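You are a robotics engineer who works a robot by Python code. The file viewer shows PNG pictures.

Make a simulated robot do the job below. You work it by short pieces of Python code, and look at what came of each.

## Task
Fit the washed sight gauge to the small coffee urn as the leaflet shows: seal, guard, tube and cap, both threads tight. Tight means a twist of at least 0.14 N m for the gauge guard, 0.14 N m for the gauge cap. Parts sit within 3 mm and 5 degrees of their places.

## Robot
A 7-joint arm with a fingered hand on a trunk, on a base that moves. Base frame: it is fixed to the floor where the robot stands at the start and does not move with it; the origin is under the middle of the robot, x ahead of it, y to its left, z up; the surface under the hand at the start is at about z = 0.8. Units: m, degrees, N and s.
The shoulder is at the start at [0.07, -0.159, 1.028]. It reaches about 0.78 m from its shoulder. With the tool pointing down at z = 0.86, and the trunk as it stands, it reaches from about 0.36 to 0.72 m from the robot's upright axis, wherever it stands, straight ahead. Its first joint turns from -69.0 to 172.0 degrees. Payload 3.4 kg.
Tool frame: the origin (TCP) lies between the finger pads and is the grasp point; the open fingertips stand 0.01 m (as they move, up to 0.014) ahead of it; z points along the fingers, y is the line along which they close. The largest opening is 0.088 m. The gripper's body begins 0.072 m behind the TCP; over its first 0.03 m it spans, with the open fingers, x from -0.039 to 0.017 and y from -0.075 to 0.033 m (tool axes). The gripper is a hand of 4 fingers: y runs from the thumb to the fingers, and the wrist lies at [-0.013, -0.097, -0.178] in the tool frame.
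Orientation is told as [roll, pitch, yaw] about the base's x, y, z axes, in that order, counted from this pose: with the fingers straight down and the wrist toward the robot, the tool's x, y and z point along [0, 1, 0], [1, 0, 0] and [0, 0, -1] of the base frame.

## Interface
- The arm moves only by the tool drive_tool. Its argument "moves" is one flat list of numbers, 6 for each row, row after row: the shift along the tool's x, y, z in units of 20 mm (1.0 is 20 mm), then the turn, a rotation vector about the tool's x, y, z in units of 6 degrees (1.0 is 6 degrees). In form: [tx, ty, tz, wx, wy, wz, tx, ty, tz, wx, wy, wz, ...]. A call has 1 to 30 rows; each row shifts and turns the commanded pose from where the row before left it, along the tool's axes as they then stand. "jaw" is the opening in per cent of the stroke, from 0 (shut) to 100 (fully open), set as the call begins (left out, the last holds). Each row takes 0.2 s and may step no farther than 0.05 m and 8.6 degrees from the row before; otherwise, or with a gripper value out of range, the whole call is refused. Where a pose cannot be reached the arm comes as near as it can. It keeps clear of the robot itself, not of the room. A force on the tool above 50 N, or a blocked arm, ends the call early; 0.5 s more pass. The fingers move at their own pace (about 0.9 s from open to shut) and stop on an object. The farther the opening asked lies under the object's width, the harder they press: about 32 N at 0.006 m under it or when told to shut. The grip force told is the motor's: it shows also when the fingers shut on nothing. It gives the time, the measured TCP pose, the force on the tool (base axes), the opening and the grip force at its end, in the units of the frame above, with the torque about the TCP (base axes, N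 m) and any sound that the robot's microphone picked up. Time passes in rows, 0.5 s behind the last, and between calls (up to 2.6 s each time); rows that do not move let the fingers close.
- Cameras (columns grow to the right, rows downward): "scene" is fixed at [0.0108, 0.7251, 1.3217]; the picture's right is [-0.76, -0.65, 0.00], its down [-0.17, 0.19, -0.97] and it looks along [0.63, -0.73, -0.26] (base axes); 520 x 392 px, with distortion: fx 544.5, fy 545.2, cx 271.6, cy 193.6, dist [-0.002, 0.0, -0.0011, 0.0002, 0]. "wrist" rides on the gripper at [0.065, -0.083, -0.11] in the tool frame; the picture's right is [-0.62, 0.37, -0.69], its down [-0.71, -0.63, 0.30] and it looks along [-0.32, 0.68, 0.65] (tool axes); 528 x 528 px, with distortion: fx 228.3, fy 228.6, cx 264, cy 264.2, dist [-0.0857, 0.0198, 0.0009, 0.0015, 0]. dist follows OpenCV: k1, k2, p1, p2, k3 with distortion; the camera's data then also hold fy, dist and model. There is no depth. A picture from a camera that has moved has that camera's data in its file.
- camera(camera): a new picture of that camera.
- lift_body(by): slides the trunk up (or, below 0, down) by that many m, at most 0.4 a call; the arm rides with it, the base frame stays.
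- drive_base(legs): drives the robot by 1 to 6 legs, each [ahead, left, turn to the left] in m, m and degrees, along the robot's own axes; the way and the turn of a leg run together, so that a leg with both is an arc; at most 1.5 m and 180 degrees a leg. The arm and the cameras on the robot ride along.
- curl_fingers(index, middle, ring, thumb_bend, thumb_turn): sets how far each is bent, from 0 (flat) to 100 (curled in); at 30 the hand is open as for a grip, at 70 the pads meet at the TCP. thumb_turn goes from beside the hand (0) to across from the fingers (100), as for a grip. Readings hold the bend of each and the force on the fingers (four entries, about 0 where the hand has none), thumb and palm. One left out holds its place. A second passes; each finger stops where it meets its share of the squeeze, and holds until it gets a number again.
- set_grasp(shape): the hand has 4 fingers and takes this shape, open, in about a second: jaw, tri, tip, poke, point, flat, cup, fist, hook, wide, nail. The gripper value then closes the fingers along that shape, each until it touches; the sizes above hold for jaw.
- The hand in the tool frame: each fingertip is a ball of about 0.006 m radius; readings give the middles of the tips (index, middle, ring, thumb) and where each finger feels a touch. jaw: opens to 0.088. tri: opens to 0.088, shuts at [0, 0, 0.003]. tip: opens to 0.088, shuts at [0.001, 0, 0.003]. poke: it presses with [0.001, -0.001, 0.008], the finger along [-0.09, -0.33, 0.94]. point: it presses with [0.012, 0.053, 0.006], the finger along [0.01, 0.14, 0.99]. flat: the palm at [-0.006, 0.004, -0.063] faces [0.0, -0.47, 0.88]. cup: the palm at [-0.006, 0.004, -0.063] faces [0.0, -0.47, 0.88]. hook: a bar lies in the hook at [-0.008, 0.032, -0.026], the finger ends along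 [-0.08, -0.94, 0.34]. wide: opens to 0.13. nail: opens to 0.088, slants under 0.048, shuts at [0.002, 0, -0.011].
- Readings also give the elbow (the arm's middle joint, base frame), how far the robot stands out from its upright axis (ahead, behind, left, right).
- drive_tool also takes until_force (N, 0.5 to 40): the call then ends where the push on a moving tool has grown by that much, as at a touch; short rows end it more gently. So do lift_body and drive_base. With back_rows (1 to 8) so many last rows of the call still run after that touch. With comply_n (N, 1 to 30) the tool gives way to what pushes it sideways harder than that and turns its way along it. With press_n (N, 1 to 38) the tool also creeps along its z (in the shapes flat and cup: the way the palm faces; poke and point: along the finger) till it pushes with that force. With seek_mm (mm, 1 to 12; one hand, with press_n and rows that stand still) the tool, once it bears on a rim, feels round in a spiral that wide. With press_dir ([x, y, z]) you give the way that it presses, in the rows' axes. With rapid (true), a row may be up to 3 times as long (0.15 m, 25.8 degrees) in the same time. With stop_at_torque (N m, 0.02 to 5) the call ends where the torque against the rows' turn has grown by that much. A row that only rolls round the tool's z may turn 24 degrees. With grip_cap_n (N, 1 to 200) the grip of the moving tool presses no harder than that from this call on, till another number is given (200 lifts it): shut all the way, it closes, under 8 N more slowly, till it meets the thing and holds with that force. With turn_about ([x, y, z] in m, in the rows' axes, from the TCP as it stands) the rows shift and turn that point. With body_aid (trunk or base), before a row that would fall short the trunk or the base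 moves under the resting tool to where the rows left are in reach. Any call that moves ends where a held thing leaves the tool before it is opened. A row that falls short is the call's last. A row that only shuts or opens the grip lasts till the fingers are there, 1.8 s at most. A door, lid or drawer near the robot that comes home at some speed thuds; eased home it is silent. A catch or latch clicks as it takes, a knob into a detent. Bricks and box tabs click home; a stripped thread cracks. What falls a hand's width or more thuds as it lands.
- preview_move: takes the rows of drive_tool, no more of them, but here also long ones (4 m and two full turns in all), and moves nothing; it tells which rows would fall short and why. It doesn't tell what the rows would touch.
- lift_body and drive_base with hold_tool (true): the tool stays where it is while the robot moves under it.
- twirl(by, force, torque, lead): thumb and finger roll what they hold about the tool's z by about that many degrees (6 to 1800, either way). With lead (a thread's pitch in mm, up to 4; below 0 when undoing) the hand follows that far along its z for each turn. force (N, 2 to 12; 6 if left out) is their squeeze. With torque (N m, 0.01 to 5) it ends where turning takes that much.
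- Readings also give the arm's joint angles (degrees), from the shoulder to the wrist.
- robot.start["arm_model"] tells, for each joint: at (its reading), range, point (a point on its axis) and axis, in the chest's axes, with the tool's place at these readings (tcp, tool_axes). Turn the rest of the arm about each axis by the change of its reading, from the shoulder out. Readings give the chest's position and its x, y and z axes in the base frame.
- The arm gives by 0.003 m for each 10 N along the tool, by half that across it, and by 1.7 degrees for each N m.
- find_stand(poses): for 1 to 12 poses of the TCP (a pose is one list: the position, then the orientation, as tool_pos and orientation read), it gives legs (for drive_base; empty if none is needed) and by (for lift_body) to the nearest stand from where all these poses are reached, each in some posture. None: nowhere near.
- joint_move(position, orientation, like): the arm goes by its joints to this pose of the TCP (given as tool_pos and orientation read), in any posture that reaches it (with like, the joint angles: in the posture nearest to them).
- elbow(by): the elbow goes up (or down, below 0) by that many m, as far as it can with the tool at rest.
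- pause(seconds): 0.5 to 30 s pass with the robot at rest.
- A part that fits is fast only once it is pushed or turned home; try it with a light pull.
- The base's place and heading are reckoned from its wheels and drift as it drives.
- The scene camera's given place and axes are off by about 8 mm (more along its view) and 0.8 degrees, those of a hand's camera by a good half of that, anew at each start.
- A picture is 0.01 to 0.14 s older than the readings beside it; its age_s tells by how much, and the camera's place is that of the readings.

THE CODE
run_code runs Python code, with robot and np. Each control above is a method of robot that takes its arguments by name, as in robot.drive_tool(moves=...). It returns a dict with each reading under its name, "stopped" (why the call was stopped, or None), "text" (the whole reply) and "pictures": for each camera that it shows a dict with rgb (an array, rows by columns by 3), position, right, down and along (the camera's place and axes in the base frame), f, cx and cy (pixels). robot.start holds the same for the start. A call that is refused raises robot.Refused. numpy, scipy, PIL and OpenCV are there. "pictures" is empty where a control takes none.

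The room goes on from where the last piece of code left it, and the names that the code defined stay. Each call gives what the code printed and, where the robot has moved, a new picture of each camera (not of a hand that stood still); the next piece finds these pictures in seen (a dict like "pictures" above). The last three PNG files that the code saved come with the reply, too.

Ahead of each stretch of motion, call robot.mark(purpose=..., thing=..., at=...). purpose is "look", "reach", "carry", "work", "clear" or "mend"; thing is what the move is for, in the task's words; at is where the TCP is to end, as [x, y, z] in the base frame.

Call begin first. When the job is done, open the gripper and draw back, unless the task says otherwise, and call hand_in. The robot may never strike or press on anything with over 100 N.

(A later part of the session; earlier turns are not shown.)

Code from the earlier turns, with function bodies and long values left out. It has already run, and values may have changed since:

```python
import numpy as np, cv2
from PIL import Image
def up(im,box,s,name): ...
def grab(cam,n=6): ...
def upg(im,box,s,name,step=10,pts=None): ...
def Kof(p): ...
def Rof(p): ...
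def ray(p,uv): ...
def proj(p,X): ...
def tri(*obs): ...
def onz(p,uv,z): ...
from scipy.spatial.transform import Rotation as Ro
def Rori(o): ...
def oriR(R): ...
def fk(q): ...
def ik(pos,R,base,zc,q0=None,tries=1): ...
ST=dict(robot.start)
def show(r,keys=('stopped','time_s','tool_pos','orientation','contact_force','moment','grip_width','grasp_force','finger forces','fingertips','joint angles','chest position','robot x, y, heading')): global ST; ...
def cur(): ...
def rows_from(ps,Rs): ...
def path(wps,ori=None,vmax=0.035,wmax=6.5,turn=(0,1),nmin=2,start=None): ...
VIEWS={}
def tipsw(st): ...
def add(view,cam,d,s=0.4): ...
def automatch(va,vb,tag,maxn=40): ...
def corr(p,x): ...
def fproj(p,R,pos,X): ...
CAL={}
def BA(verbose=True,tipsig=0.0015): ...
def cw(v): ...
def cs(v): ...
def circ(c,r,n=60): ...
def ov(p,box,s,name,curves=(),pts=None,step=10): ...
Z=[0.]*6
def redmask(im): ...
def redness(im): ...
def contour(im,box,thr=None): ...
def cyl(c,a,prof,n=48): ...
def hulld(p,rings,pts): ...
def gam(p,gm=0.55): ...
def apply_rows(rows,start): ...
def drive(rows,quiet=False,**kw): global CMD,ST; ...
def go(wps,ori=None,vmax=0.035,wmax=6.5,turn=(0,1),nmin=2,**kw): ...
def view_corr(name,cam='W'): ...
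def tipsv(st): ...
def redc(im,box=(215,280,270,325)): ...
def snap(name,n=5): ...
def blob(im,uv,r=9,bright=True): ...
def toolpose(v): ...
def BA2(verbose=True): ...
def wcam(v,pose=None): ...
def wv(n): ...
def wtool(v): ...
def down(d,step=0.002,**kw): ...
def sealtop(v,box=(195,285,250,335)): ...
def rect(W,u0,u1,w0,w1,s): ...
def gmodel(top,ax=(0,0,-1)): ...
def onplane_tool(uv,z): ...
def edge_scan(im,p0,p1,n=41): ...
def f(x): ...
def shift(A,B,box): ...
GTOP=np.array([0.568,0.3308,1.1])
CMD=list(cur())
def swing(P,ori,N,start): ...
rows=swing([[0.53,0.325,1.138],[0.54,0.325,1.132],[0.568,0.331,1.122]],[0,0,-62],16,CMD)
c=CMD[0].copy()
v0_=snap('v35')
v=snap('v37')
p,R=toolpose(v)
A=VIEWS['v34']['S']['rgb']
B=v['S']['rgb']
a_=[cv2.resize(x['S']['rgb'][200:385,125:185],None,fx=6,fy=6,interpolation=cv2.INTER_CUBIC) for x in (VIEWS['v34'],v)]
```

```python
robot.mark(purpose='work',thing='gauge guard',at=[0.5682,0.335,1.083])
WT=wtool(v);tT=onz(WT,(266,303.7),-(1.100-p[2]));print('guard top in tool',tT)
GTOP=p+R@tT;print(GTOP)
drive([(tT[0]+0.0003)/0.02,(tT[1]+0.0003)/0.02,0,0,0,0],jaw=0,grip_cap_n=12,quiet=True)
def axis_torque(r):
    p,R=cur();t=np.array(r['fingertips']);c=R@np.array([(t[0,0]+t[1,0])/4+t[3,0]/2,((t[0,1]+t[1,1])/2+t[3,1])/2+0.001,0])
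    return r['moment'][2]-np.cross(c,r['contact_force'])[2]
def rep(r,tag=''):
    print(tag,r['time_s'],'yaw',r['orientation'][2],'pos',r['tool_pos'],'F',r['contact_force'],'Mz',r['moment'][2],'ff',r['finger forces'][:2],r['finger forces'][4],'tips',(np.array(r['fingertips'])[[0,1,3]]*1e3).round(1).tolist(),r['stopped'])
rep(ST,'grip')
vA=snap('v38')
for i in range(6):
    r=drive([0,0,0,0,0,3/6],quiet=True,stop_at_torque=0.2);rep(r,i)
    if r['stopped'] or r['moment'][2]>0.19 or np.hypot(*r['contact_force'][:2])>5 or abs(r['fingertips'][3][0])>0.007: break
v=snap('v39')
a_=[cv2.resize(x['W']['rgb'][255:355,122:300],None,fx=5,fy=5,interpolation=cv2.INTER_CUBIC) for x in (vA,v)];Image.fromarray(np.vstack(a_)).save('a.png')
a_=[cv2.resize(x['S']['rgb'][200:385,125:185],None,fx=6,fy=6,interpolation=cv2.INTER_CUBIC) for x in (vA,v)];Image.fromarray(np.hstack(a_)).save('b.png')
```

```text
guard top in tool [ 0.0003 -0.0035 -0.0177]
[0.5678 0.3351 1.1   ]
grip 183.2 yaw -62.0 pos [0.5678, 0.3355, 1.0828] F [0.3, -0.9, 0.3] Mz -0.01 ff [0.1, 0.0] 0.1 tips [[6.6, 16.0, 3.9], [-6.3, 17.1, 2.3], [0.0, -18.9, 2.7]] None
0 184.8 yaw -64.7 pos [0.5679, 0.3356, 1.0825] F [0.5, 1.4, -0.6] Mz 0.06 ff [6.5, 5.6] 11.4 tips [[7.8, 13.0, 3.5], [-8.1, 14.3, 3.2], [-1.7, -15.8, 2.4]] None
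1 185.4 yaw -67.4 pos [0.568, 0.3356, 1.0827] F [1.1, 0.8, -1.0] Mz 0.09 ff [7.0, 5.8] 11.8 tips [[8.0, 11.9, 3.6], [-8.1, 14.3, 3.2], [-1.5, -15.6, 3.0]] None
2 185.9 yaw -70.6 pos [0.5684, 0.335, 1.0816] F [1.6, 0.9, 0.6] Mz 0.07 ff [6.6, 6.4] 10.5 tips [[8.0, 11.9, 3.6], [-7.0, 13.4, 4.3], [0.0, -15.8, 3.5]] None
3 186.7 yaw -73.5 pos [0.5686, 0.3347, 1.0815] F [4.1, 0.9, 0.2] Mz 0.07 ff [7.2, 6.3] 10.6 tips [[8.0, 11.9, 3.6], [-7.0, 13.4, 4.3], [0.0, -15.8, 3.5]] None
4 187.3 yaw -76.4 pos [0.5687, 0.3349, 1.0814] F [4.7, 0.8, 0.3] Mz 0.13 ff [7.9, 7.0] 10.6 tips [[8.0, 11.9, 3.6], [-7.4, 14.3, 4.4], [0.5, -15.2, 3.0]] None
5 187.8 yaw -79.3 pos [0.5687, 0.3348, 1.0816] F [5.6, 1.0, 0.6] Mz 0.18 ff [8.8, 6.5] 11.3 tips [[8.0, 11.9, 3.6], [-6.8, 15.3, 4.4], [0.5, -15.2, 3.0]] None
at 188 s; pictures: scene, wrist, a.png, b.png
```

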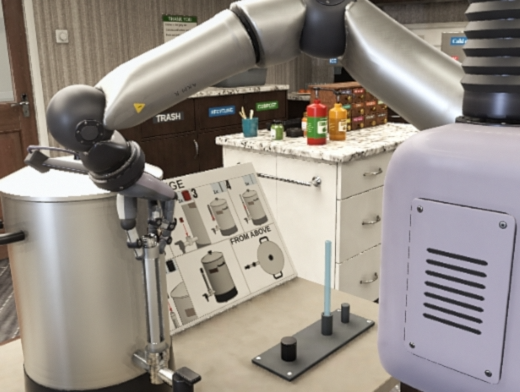

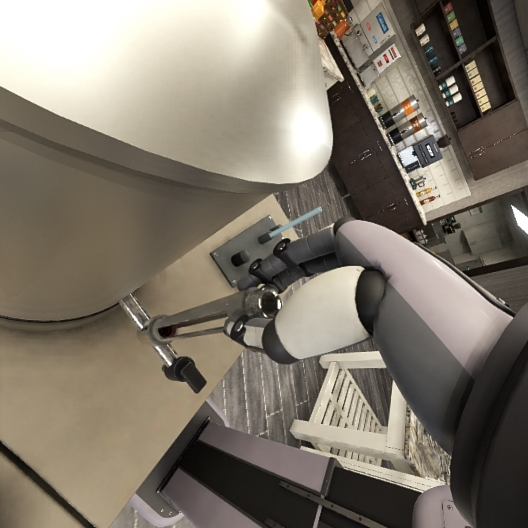

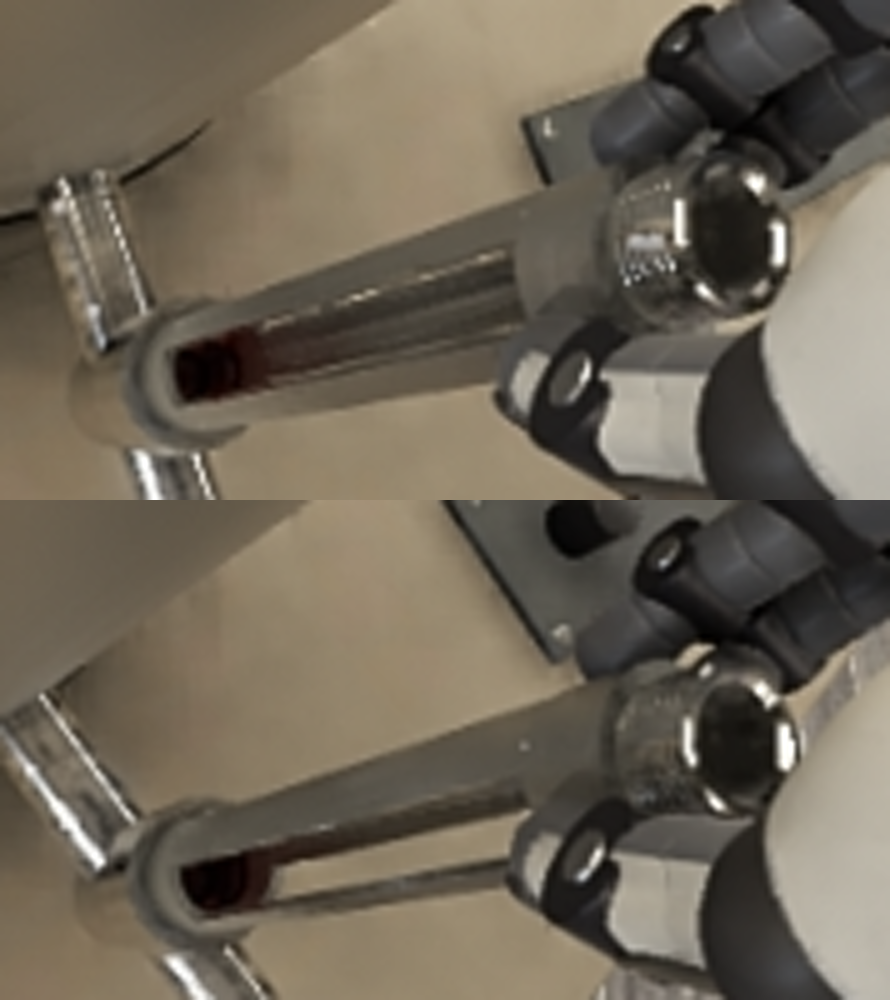

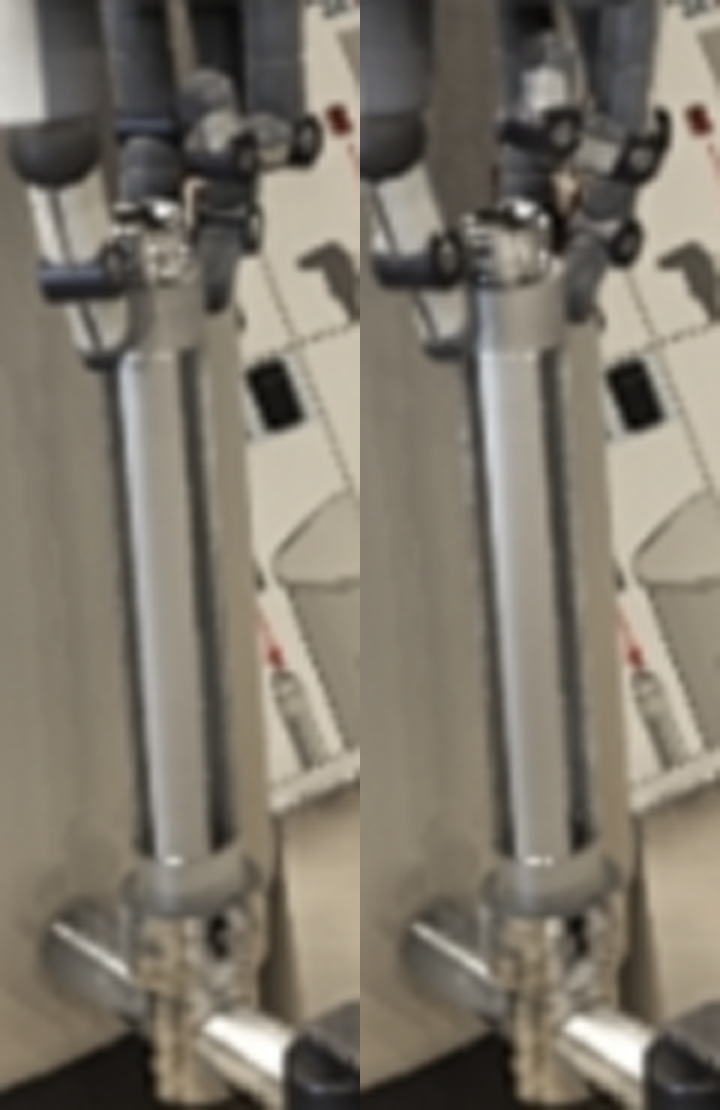

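```python
ms=[]
for i in range(4):
    r=robot.pause(seconds=0.5);ST=r;rep(r,i);ms.append(axis_torque(r))
print(np.round(ms,3),np.mean(ms));print(r['text'])
```

```text
0 188.3 yaw -79.4 pos [0.5685, 0.3347, 1.0816] F [6.7, 1.2, -0.6] Mz 0.12 ff [8.9, 6.0] 11.6 tips [[8.0, 11.9, 3.6], [-6.8, 15.3, 4.4], [0.5, -15.2, 3.0]] None
1 188.8 yaw -79.4 pos [0.5685, 0.3347, 1.0816] F [6.6, 1.1, -0.4] Mz 0.17 ff [9.0, 5.9] 11.5 tips [[8.0, 11.9, 3.6], [-6.8, 15.3, 4.4], [0.5, -15.2, 3.0]] None
2 189.3 yaw -79.5 pos [0.5685, 0.3346, 1.0815] F [5.1, 1.0, 0.0] Mz 0.14 ff [8.6, 7.3] 11.4 tips [[8.0, 11.9, 3.6], [-6.4, 15.0, 2.8], [0.4, -15.9, 2.8]] None
3 189.8 yaw -79.5 pos [0.5686, 0.3347, 1.0814] F [4.4, 0.8, -0.5] Mz 0.14 ff [8.4, 7.2] 11.4 tips [[8.0, 11.9, 3.6], [-6.4, 15.0, 2.8], [-0.5, -15.7, 2.5]] None
[0.119 0.169 0.141 0.141] 0.1422753454307601
time_s: 189.8
tool_pos: [0.5686, 0.3347, 1.0814]
orientation: [-0.2, 0.2, -79.5]
contact_force: [4.4, 0.8, -0.5]
mean force: [5.12, 0.78, 0.04]
moment: [-0.02, 0.01, 0.14]
grip_width: 0.0142
grasp_force: 11.8
shape: tri
bend: [64.0, 62.0, 100.0, 62.0, 100.0]
finger forces: [8.4, 7.2, 0.1, 0.1, 11.4, 0.0]
fingertips: [[0.008, 0.0119, 0.0036], [-0.0064, 0.015, 0.0028], [-0.0223, -0.0033, -0.0546], [-0.0005, -0.0157, 0.0025]]
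touch: [[0.0067, 0.0095, 0.004], [-0.0063, 0.0108, 0.0032], -, [0.0, -0.0119, 0.0032]]
joint angles: [128.2, -3.3, 53.7, 82.6, 115.7, 95.7, -34.9]
elbow: [0.3918, 0.1961, 1.3627]
trunk travel left (down, up): [-0.827, 0.013]
robot x, y, heading: [0.0938, 0.3157, -0.2]
stands out: [0.542, 0.236, 0.254, 0.254]
chest position: [0.0936, 0.3146, 1.2043]
chest axes: [[1.0, -0.0037, -0.0022], [0.0037, 1.0, 0.0002], [0.0022, -0.0002, 1.0]]
at 190 s; pictures: scene, wrist
```

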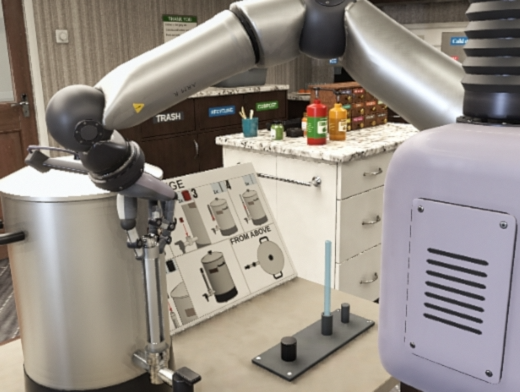

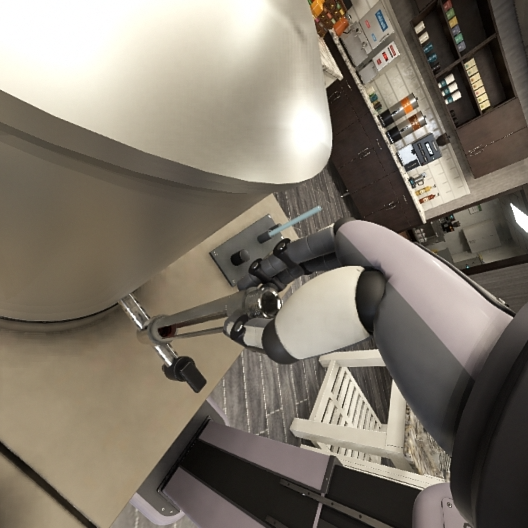

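```python
for i in range(4):
    Ft=CMD[1].T@np.array(ST['contact_force'])
    sh=np.clip(Ft[:2]*0.00018,-0.0009,0.0009)
    r=drive([sh[0]/0.02,sh[1]/0.02,0,0,0,3/6],quiet=True);rep(r,i)
    if r['stopped'] or r['moment'][2]>0.205 or np.hypot(*r['contact_force'][:2])>8 or abs(r['fingertips'][3][0])>0.005: break
ms=[axis_torque(r)]
for i in range(2):
    r=robot.pause(seconds=0.5);ST=r;rep(r,i);ms.append(axis_torque(r))
print(np.round(ms,3),np.mean(ms))
v=snap('v40')
a_=[cv2.resize(x['S']['rgb'][200:385,125:185],None,fx=6,fy=6,interpolation=cv2.INTER_CUBIC) for x in (VIEWS['v39'],v)];Image.fromarray(np.hstack(a_)).save('b.png')
```

```text
0 190.5 yaw -82.7 pos [0.5685, 0.3345, 1.0811] F [4.3, 0.1, 0.6] Mz 0.16 ff [8.0, 6.9] 12.0 tips [[8.0, 11.9, 3.6], [-6.4, 15.0, 2.8], [0.6, -16.1, 2.2]] None
1 191.1 yaw -85.3 pos [0.5689, 0.3345, 1.0813] F [2.8, 0.7, 0.0] Mz 0.15 ff [6.9, 7.1] 12.1 tips [[8.0, 11.9, 3.6], [-6.4, 15.0, 2.8], [0.6, -16.1, 2.2]] None
2 191.7 yaw -88.5 pos [0.5688, 0.3353, 1.0812] F [1.4, 0.3, 0.2] Mz 0.18 ff [7.2, 7.1] 12.5 tips [[8.3, 11.9, 2.9], [-6.4, 15.0, 2.8], [0.6, -16.1, 2.2]] None
3 192.6 yaw -91.8 pos [0.5733, 0.3318, 1.0808] F [7.3, -2.6, 0.0] Mz 0.12 ff [3.6, 7.2] 7.5 tips [[7.1, 7.4, 3.1], [-7.6, 13.1, 3.0], [8.0, -10.1, 1.8]] None
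0 193.1 yaw -92.0 pos [0.5731, 0.3324, 1.0812] F [7.8, -2.6, 0.3] Mz 0.08 ff [2.6, 7.8] 9.8 tips [[5.7, 6.6, 2.1], [-7.9, 13.5, 4.0], [5.0, -9.9, 1.4]] None
1 193.6 yaw -92.0 pos [0.5734, 0.3326, 1.0814] F [8.9, -2.3, 0.3] Mz -0.05 ff [1.4, 7.7] 12.0 tips [[7.3, 7.0, 2.1], [-7.9, 13.5, 4.0], [6.2, -11.6, 1.3]] None
[ 0.121  0.076 -0.047] 0.05008573879701692
at 194 s; pictures: scene, wrist, b.png
```

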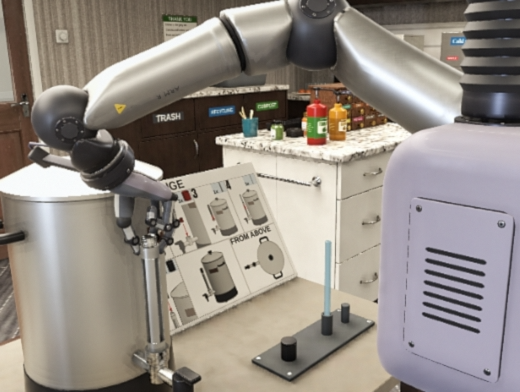

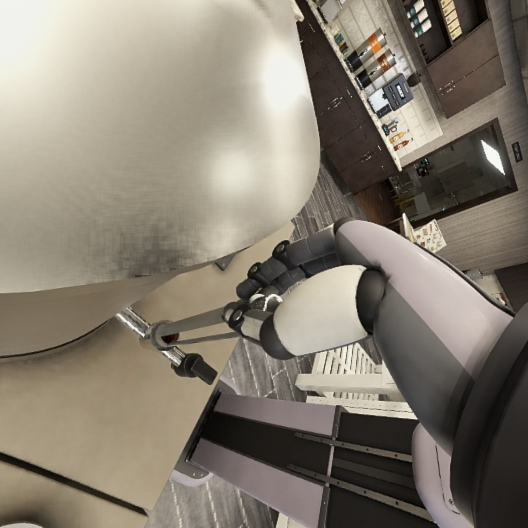

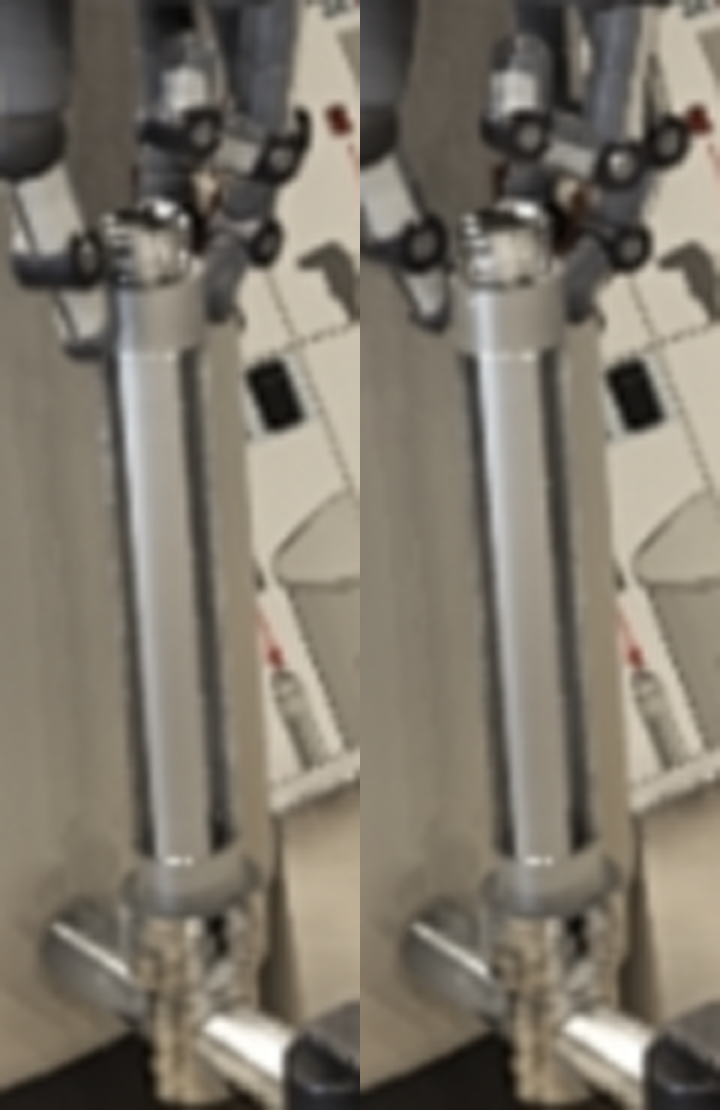

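```python
robot.mark(purpose='clear',thing='gauge guard',at=[0.568,0.335,1.12])
drive(Z*2,jaw=44,quiet=True);rep(ST,'open')
T=CAL['X']['tubetop'];BA2(False);T=CAL['X']['tubetop'];print(T)
c=CMD[0].copy()
rows=path([c+[0,0,0.06],[0.555,0.32,1.15],[0.53,0.15,1.11],[T[0],T[1],1.08],[T[0],T[1],1.018]],[0,0,-30],vmax=0.035,start=CMD,turn=(0.1,0.9))
pv=robot.preview_move(moves=rows)['text'];print(len(rows)//6,pv)
for i in range(1,6): print(apply_rows(rows[:6*i],CMD)[0])
```

```text
open 195.7 yaw -91.9 pos [0.5718, 0.3332, 1.0823] F [0.2, -0.4, 0.5] Mz 0.01 ff [0.0, 0.1] 0.0 tips [[7.5, 26.4, 3.7], [-7.0, 24.8, 3.6], [0.3, -26.2, 3.5]] None
[ 0.551  -0.0418  0.9931]
16 every row is in reach
fingertips at the last pose, as now bent (base frame): [[0.577, -0.05, 1.014], [0.569, -0.061, 1.015], [0.535, -0.058, 1.065], [0.528, -0.03, 1.014]]
[0.5699 0.3357 1.0912]
[0.5684 0.3326 1.1094]
[0.5625 0.3109 1.1266]
[0.557  0.2786 1.129 ]
[0.553  0.2461 1.1262]
at 196 s; pictures: scene, wrist
```

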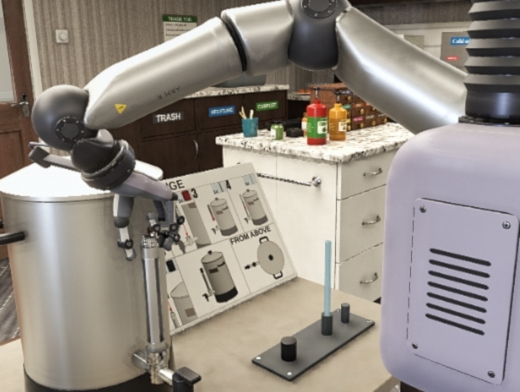

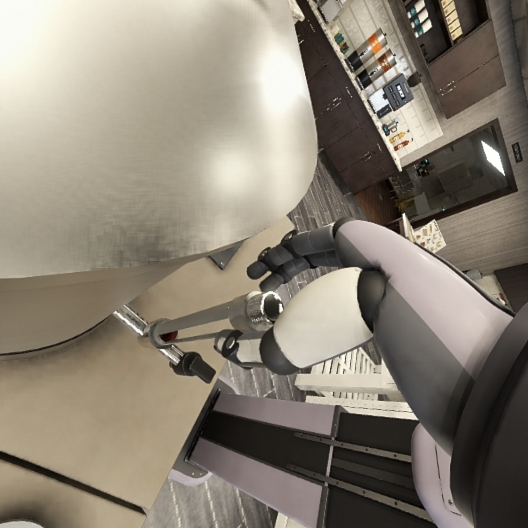

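```python
rows=path([c+[0,0,0.075],[0.56,0.335,1.155],[0.53,0.15,1.11],[T[0],T[1],1.08],[T[0],T[1],1.018]],[0,0,-30],vmax=0.035,start=CMD,turn=(0.1,0.9))
robot.mark(purpose='reach',thing='gauge tube',at=[float(T[0]),float(T[1]),0.988])
drive(rows,jaw=33)
v=snap('v41');p,R=toolpose(v);print(p)
tube=lambda top,bot,r=.0055:cyl(top,np.array(bot)-top,[(0,r),(np.linalg.norm(np.array(bot)-top),r)])
ov(wcam(v),(122,265,295,365),6,'a.png',tube(T,[T[0],T[1],.807]))
ov(cs(v),(300,200,370,340),7,'b.png',tube(T,[T[0],T[1],.807]))
ov(cs(v),(120,215,200,392),6,'c.png')
```

```text
stopped None
time_s 200.2
tool_pos [0.5513, -0.0412, 1.0153]
orientation [-0.1, 0.0, -30.2]
contact_force [-0.9, 0.6, 0.9]
moment [0.0, 0.0, 0.02]
grip_width 0.0277
grasp_force 0.1
finger forces [0.0, 0.0, 0.1, 0.0, 0.0, 0.0]
fingertips [[0.0062, 0.0208, 0.0038], [-0.0075, 0.0196, 0.0033], [-0.0209, -0.0057, -0.0466], [0.001, -0.0209, 0.0017]]
joint angles [157.3, 87.4, 20.1, 119.2, 56.9, 69.6, -112.7]
chest position [0.0915, 0.313, 1.201]
robot x, y, heading [0.0938, 0.3157, -0.2]
cmd [ 0.551  -0.0418  1.018 ] [  0.   0. -30.] err mm [ 0.3309  0.6321 -2.7   ]
[ 0.5511 -0.0429  1.0159]
at 200 s; pictures: scene, wrist, a.png, b.png, c.png
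```

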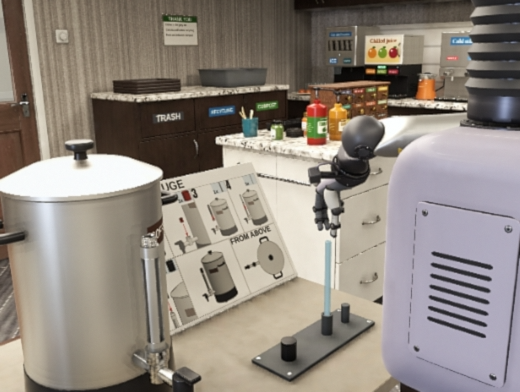

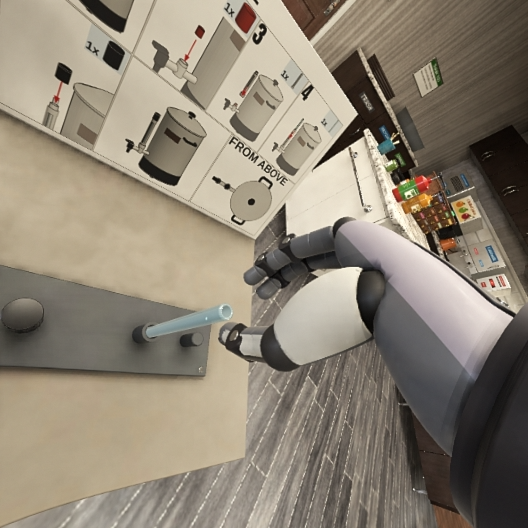

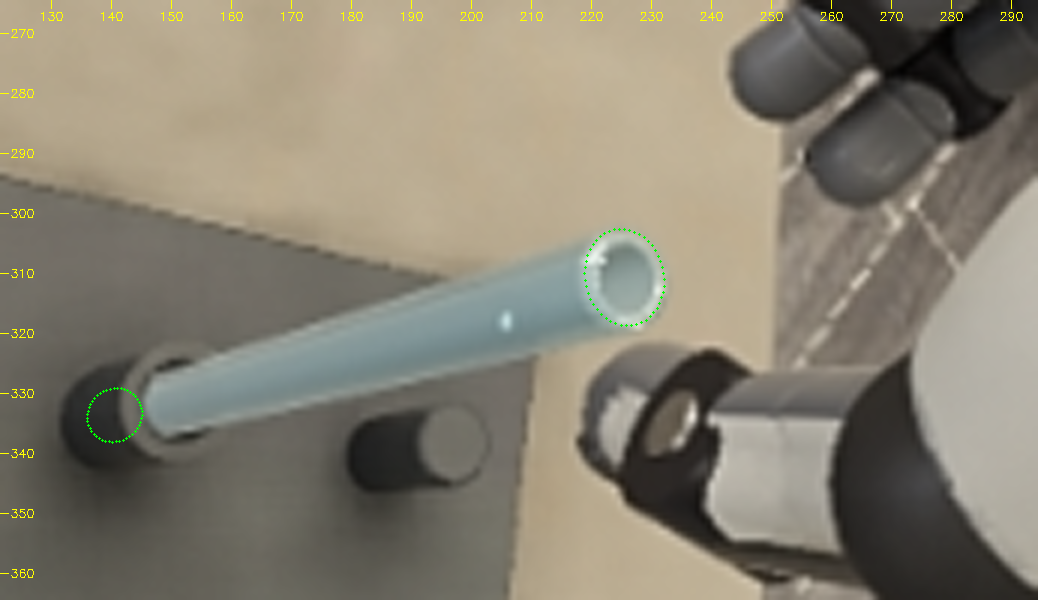

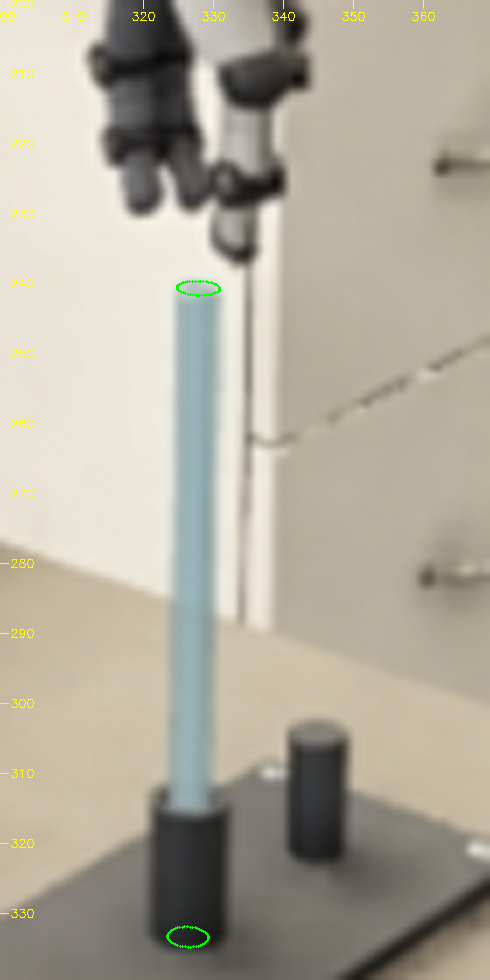

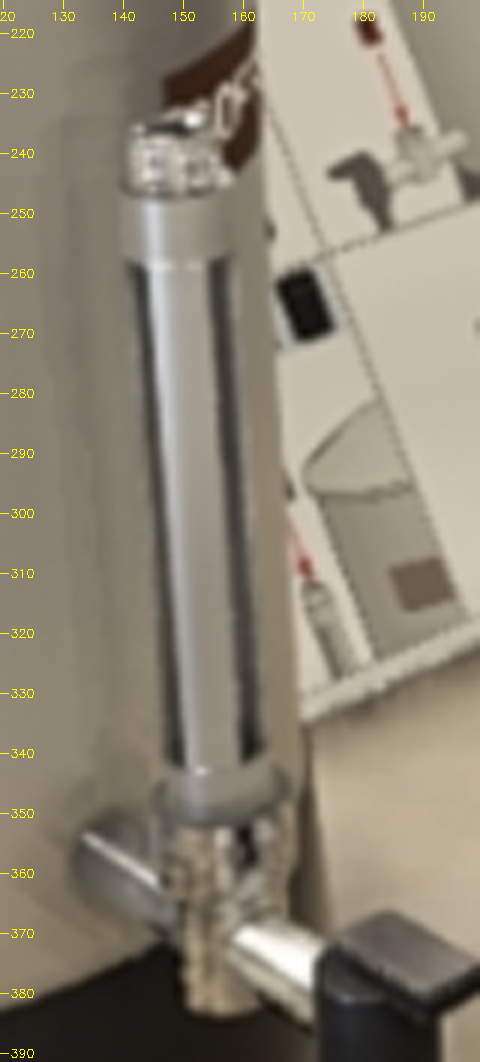

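```python
c=CMD[0].copy();d=T+[0,0,-0.008]-R@np.array([0,-0.0003,0.003])-p
go([c+d*[1,1,0.5],c+d],None,vmax=0.008,quiet=True);rep(ST,'at')
v=snap('v42')
drive(Z*2,jaw=0,grip_cap_n=4.5,quiet=True);rep(ST,'grip')
v1_=snap('v43')
ff=ST['finger forces']
if ff[4]>2 and ff[0]>0.5 and ff[1]>0.5:
    robot.mark(purpose='carry',thing='gauge tube',at=[0.568,0.335,1.11])
    go([CMD[0]+[0,0,0.055]],None,vmax=0.01);
v2_=snap('v44')
a_=[cv2.resize(x['W']['rgb'][265:345,132:290],None,fx=5,fy=5,interpolation=cv2.INTER_CUBIC) for x in (v,v1_,v2_)];Image.fromarray(np.vstack(a_)).save('a.png')
ov(cs(v2_),(300,180,370,340),7,'b.png',tube(T+[0,0,.055],[T[0],T[1],.807+.055]))
```

```text
at 201.8 yaw -30.2 pos [0.5501, -0.041, 0.9903] F [1.2, -0.5, 0.8] Mz 0.03 ff [0.0, 0.0] 0.0 tips [[6.2, 20.8, 3.8], [-7.5, 19.6, 3.3], [1.0, -20.9, 1.7]] None
grip 203.6 yaw -30.2 pos [0.5503, -0.0406, 0.9906] F [1.2, 0.0, -0.5] Mz 0.0 ff [1.4, 4.3] 5.2 tips [[7.5, 3.0, 2.8], [-7.2, 8.1, 3.5], [1.2, -11.0, 3.3]] None
stopped None
time_s 206.0
tool_pos [0.552, -0.0412, 1.0452]
orientation [0.0, 0.0, -30.2]
contact_force [0.0, 0.1, -0.5]
moment [-0.02, -0.03, 0.02]
grip_width 0.0012
grasp_force 4.3
finger forces [1.4, 4.3, 0.1, 0.0, 5.1, 0.1]
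fingertips [[0.0075, 0.003, 0.0028], [-0.0072, 0.0081, 0.0035], [-0.0219, -0.0047, -0.0529], [0.0002, -0.0099, 0.0034]]
joint angles [160.3, 86.9, 22.5, 119.1, 60.7, 73.4, -115.1]
chest position [0.0915, 0.3128, 1.201]
robot x, y, heading [0.0938, 0.3157, -0.2]
cmd [ 0.5511 -0.0409  1.0452] [  0.   0. -30.] err mm [ 0.9097 -0.2972 -0.0287]
at 206 s; pictures: scene, wrist, a.png, b.png
```

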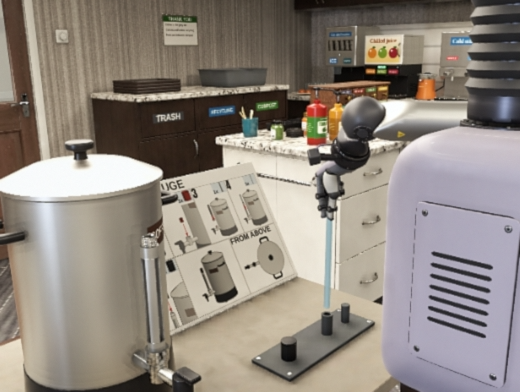

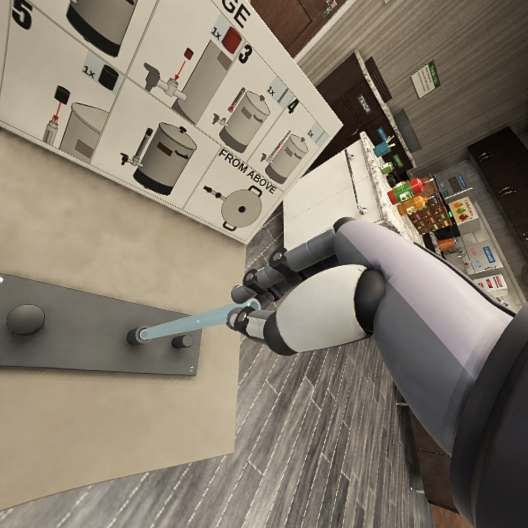

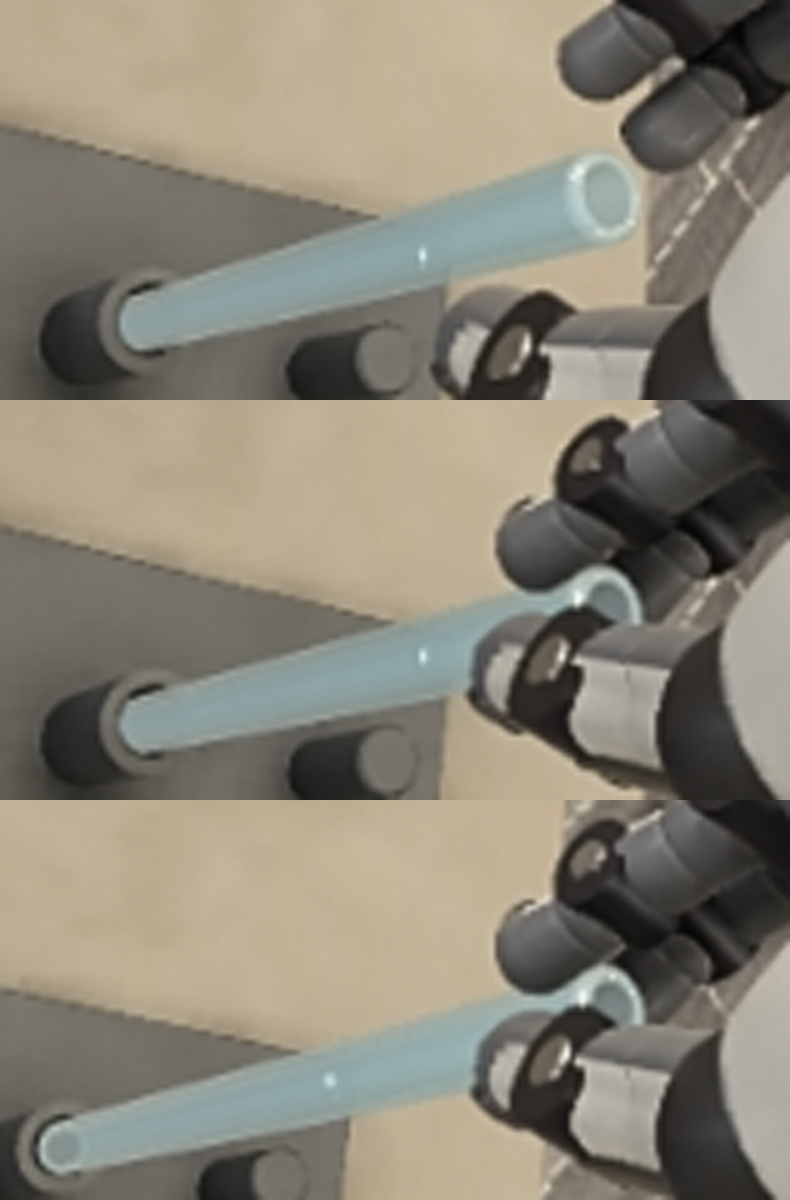

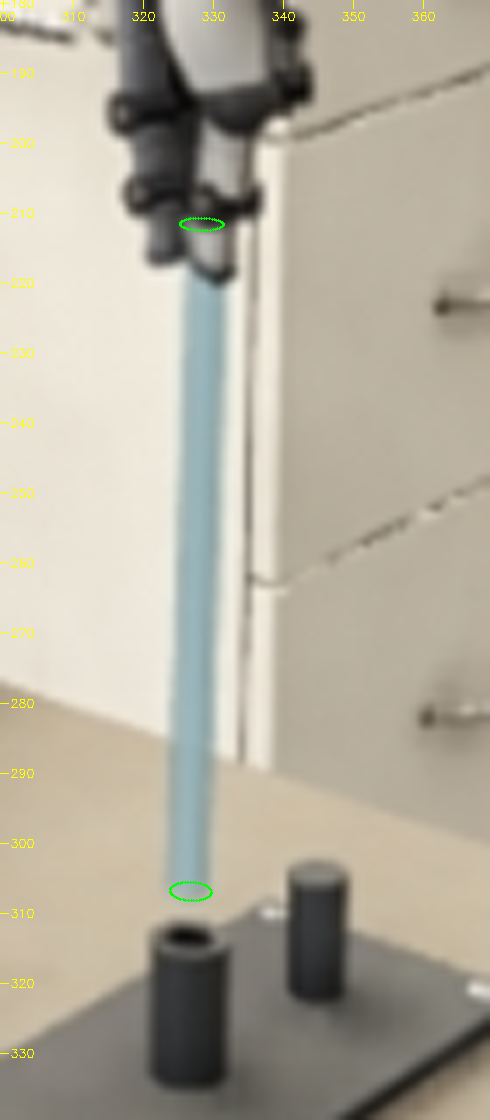

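```python
GTOP=np.array([0.568,0.3355,1.1])
rows=path([[0.551,-0.03,1.13],[0.54,0.12,1.31],[0.563,0.30,1.325],[GTOP[0]+0.001,GTOP[1],1.302]],[0,0,-58],vmax=0.028,start=CMD,turn=(0.05,0.85))
pv=robot.preview_move(moves=rows)['text'];print(len(rows)//6,pv)
print(np.array([apply_rows(rows[:6*i],CMD)[0] for i in range(len(rows)//6-6,len(rows)//6+1)]))
if pv.startswith('every row'):
    drive(rows)
    v=snap('v45');p,R=toolpose(v);print(p)
    ov(wcam(v),(112,265,285,365),6,'a.png',[circ(GTOP,.0085)])
    ov(cs(v),(115,70,185,260),6,'b.png',[circ(GTOP,.0085)])
    ov(wcam(v),(120,310,170,355),18,'c.png',step=5)
```

```text
21 every row is in reach
fingertips at the last pose, as now bent (base frame): [[0.578, 0.337, 1.298], [0.567, 0.324, 1.297], [0.549, 0.328, 1.354], [0.565, 0.344, 1.298]]
[[0.5558 0.2134 1.2921]
 [0.5578 0.2389 1.3001]
 [0.5603 0.265  1.3059]
 [0.5631 0.2914 1.309 ]
 [0.566  0.3153 1.3082]
 [0.5681 0.33   1.3047]
 [0.569  0.3355 1.302 ]]
stopped None
time_s 211.4
tool_pos [0.5702, 0.3345, 1.2981]
orientation [0.1, -0.1, -57.8]
contact_force [0.3, 0.1, -0.3]
moment [0.02, 0.0, -0.02]
grip_width 0.0014
grasp_force 4.5
finger forces [1.8, 5.7, 0.0, 0.0, 5.6, 0.1]
fingertips [[0.007, 0.0028, 0.0033], [-0.0075, 0.0068, 0.0034], [-0.0219, -0.0047, -0.0529], [0.0019, -0.0108, 0.0027]]
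joint angles [147.2, -1.1, 60.5, 66.1, 116.4, 106.5, -75.5]
chest position [0.0923, 0.3149, 1.2013]
robot x, y, heading [0.0938, 0.3157, -0.2]
cmd [0.569  0.3355 1.302 ] [  0.   0. -58.] err mm [ 1.2 -1.  -3.9]
[0.5702 0.3339 1.2993]
at 211 s; pictures: scene, wrist, a.png, b.png, c.png
```

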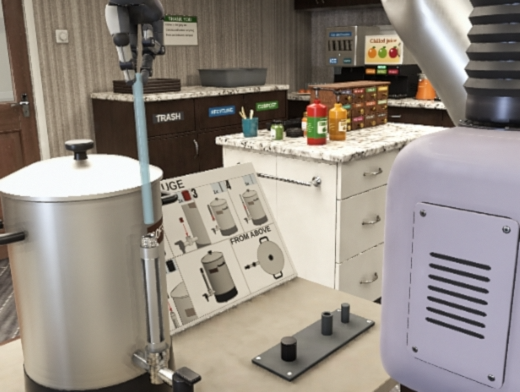

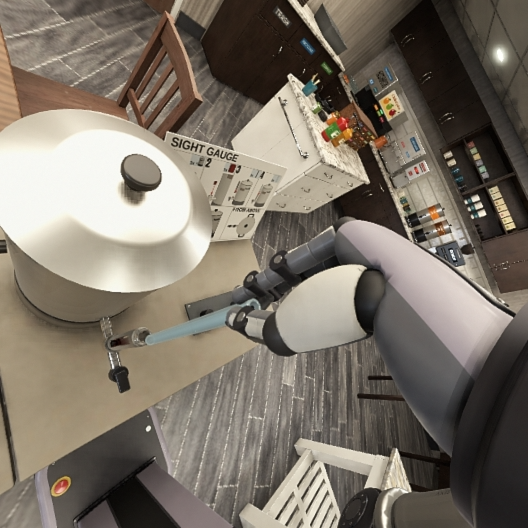

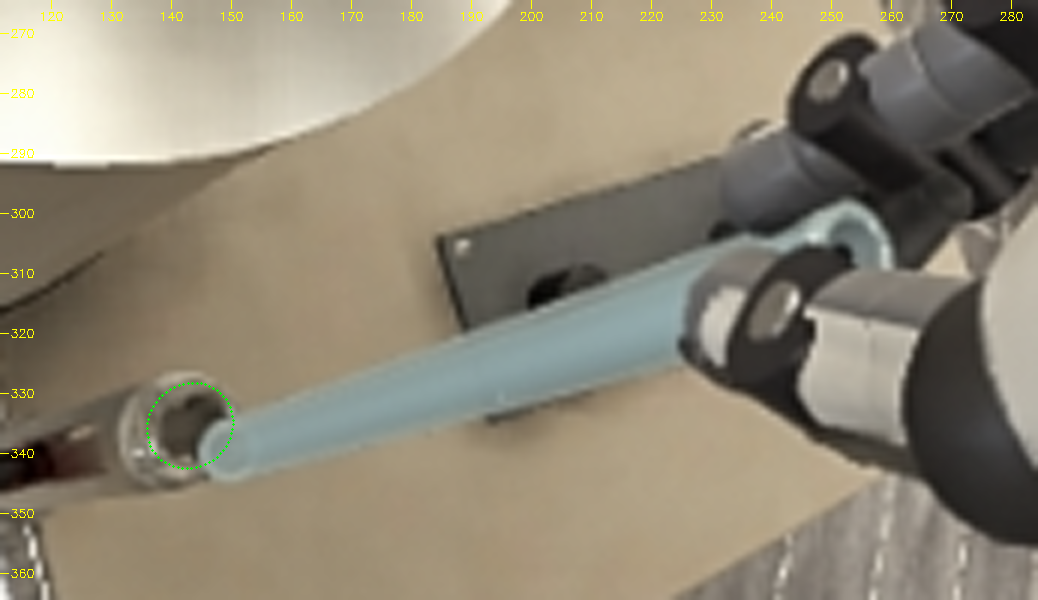

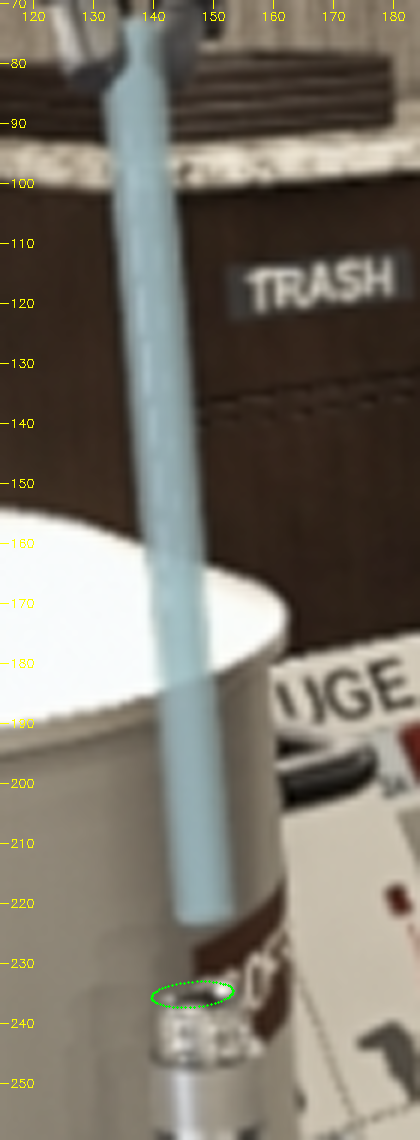

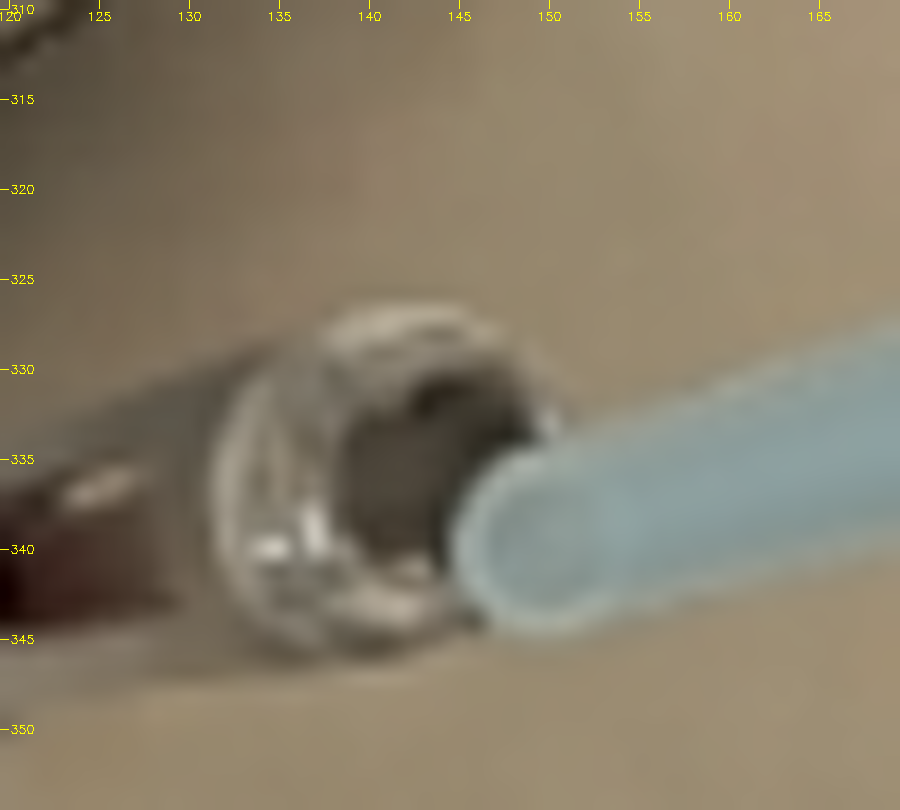

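```python
W=wcam(v);S=cs(v)
def bluemask(im):
    f=im.astype(float);return f[...,2]-f[...,0]
def tube_scene_line(im,y0,y1,xc0,xc1):
    out=[]
    for y in range(y0,y1):
        xc=xc0+(xc1-xc0)*(y-y0)/(y1-y0);xs=np.arange(int(xc)-9,int(xc)+10);b=bluemask(im)[y,xs];b=np.clip(b-np.median(np.r_[b[:3],b[-3:]]),0,None);b=np.clip(b/np.percentile(b,85),0,1);b[b<0.25]=0
        out.append((y,(xs*b).sum()/b.sum()))
    out=np.array(out);return np.polyfit(out[:,0],out[:,1],1)
k=tube_scene_line(v['S']['rgb'],88,220,137.5,148.3);print(k,np.polyval(k,[74,222.3]))
tb=tri((W,(149.7,339.7)),(S,(np.polyval(k,222.3),222.3)));gt=tri((W,(143.8,335.3)),(S,(146.8,235.2)));tt=tri((W,(252.5,305.8)),(S,(np.polyval(k,74),74)))
print('bottom',tb,'top',tt,'guard',gt);print(R.T@(tb[0]-p),R.T@(tt[0]-p))
now=grab('wrist',3);upg(now['rgb'],(120,310,170,355),18,'c.png',5)
```

```text
[  0.0843 129.7977] [136.0381 148.5441]
bottom (array([0.5614, 0.3359, 1.1188]), [0.1, 0.1]) top (array([0.569 , 0.3331, 1.3015]), [0.1, 0.1]) guard (array([0.568 , 0.3351, 1.1   ]), [0.1, 0.1])
[-0.0066 -0.0066  0.1805] [-0.0015  0.     -0.0022]
at 211 s; pictures: c.png
```

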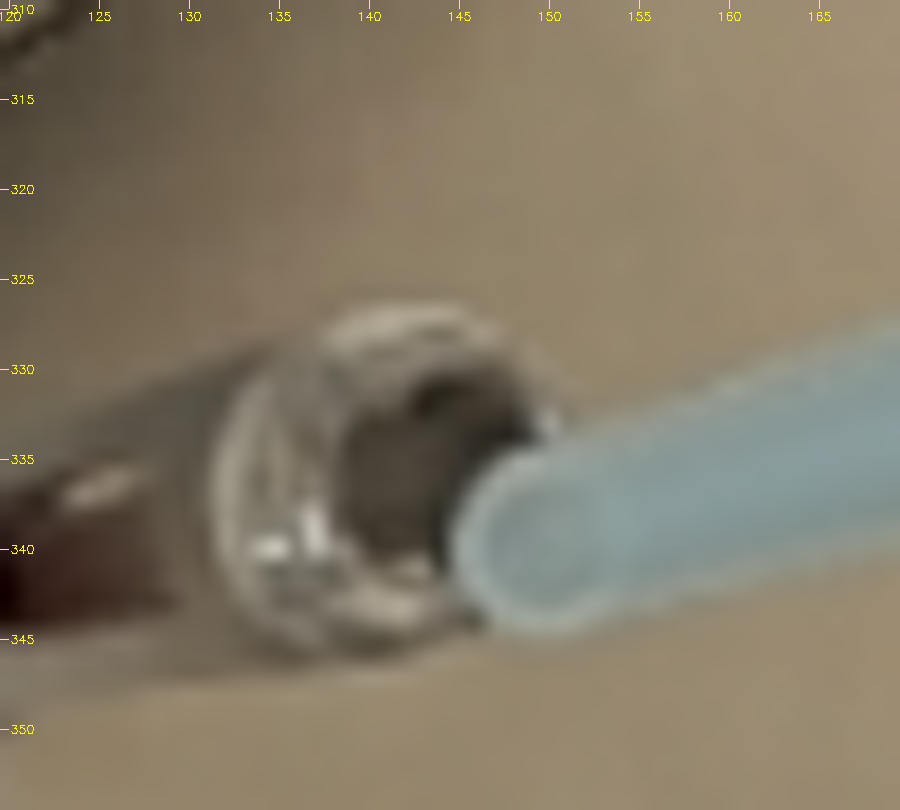

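```python
def realign(p,R,top,bot,target_bot):
    d=(bot-top)/np.linalg.norm(bot-top);ax=np.cross(d,[0,0,-1.]);Rr=Ro.from_rotvec(ax/np.linalg.norm(ax)*np.arcsin(np.linalg.norm(ax))).as_matrix()
    pn=target_bot-Rr@(bot-p);return pn-p,Rr
GM=gt[0]
dp,Rr=realign(p,R,tt[0],tb[0],GM+[0,0,0.005]);print(dp,np.degrees(Ro.from_matrix(Rr).as_rotvec()))
rows=path([CMD[0]+dp],oriR(Rr@CMD[1]),vmax=0.004,start=CMD,turn=(0,0.8))
pv=robot.preview_move(moves=rows)['text'];print(pv)
if pv.startswith('every row'):
    drive(rows)
    v=snap('v46');p,R=toolpose(v);print(p);W=wcam(v);S=cs(v)
    ov(W,(112,265,285,365),6,'a.png',[circ(GM,.0085)])
    ov(S,(130,205,170,255),16,'b.png',[circ(GM,.0085)],step=5)
    ov(W,(125,312,175,357),18,'c.png',step=5)
    k=tube_scene_line(v['S']['rgb'],100,220,137.5,146);print(k,np.polyval(k,[85,231.5]),proj(S,GM+[0,0,.005]),proj(W,GM+[0,0,.005]))
```

```text
[-0.0009  0.0019 -0.0135] [-0.8667 -2.3577  0.    ]
every row is in reach
fingertips at the last pose, as now bent (base frame): [[0.576, 0.338, 1.284], [0.566, 0.327, 1.283], [0.546, 0.331, 1.339], [0.564, 0.347, 1.284]]
stopped None
time_s 213.0
tool_pos [0.5683, 0.3367, 1.2869]
orientation [1.4, -2.0, -57.9]
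contact_force [0.9, 1.1, 0.5]
moment [0.03, -0.02, -0.01]
grip_width 0.0007
grasp_force 4.5
finger forces [1.6, 5.7, 0.1, 0.1, 5.8, 0.0]
fingertips [[0.007, 0.0028, 0.0033], [-0.0075, 0.0068, 0.0034], [-0.0219, -0.0047, -0.0529], [0.001, -0.0114, 0.0025]]
joint angles [147.9, -0.5, 60.3, 71.0, 115.5, 104.2, -71.6]
chest position [0.0923, 0.315, 1.2013]
robot x, y, heading [0.0938, 0.3157, -0.2]
cmd [0.5681 0.3374 1.2885] [  1.54  -1.98 -58.03] err mm [ 0.1659 -0.7231 -1.5717]
[0.5683 0.3362 1.287 ]
[  0.0849 129.4432] [136.6616 149.1027] [[146.6215 231.4531]] [[149.1332 338.3002]]
at 213 s; pictures: scene, wrist, a.png, b.png, c.png
```

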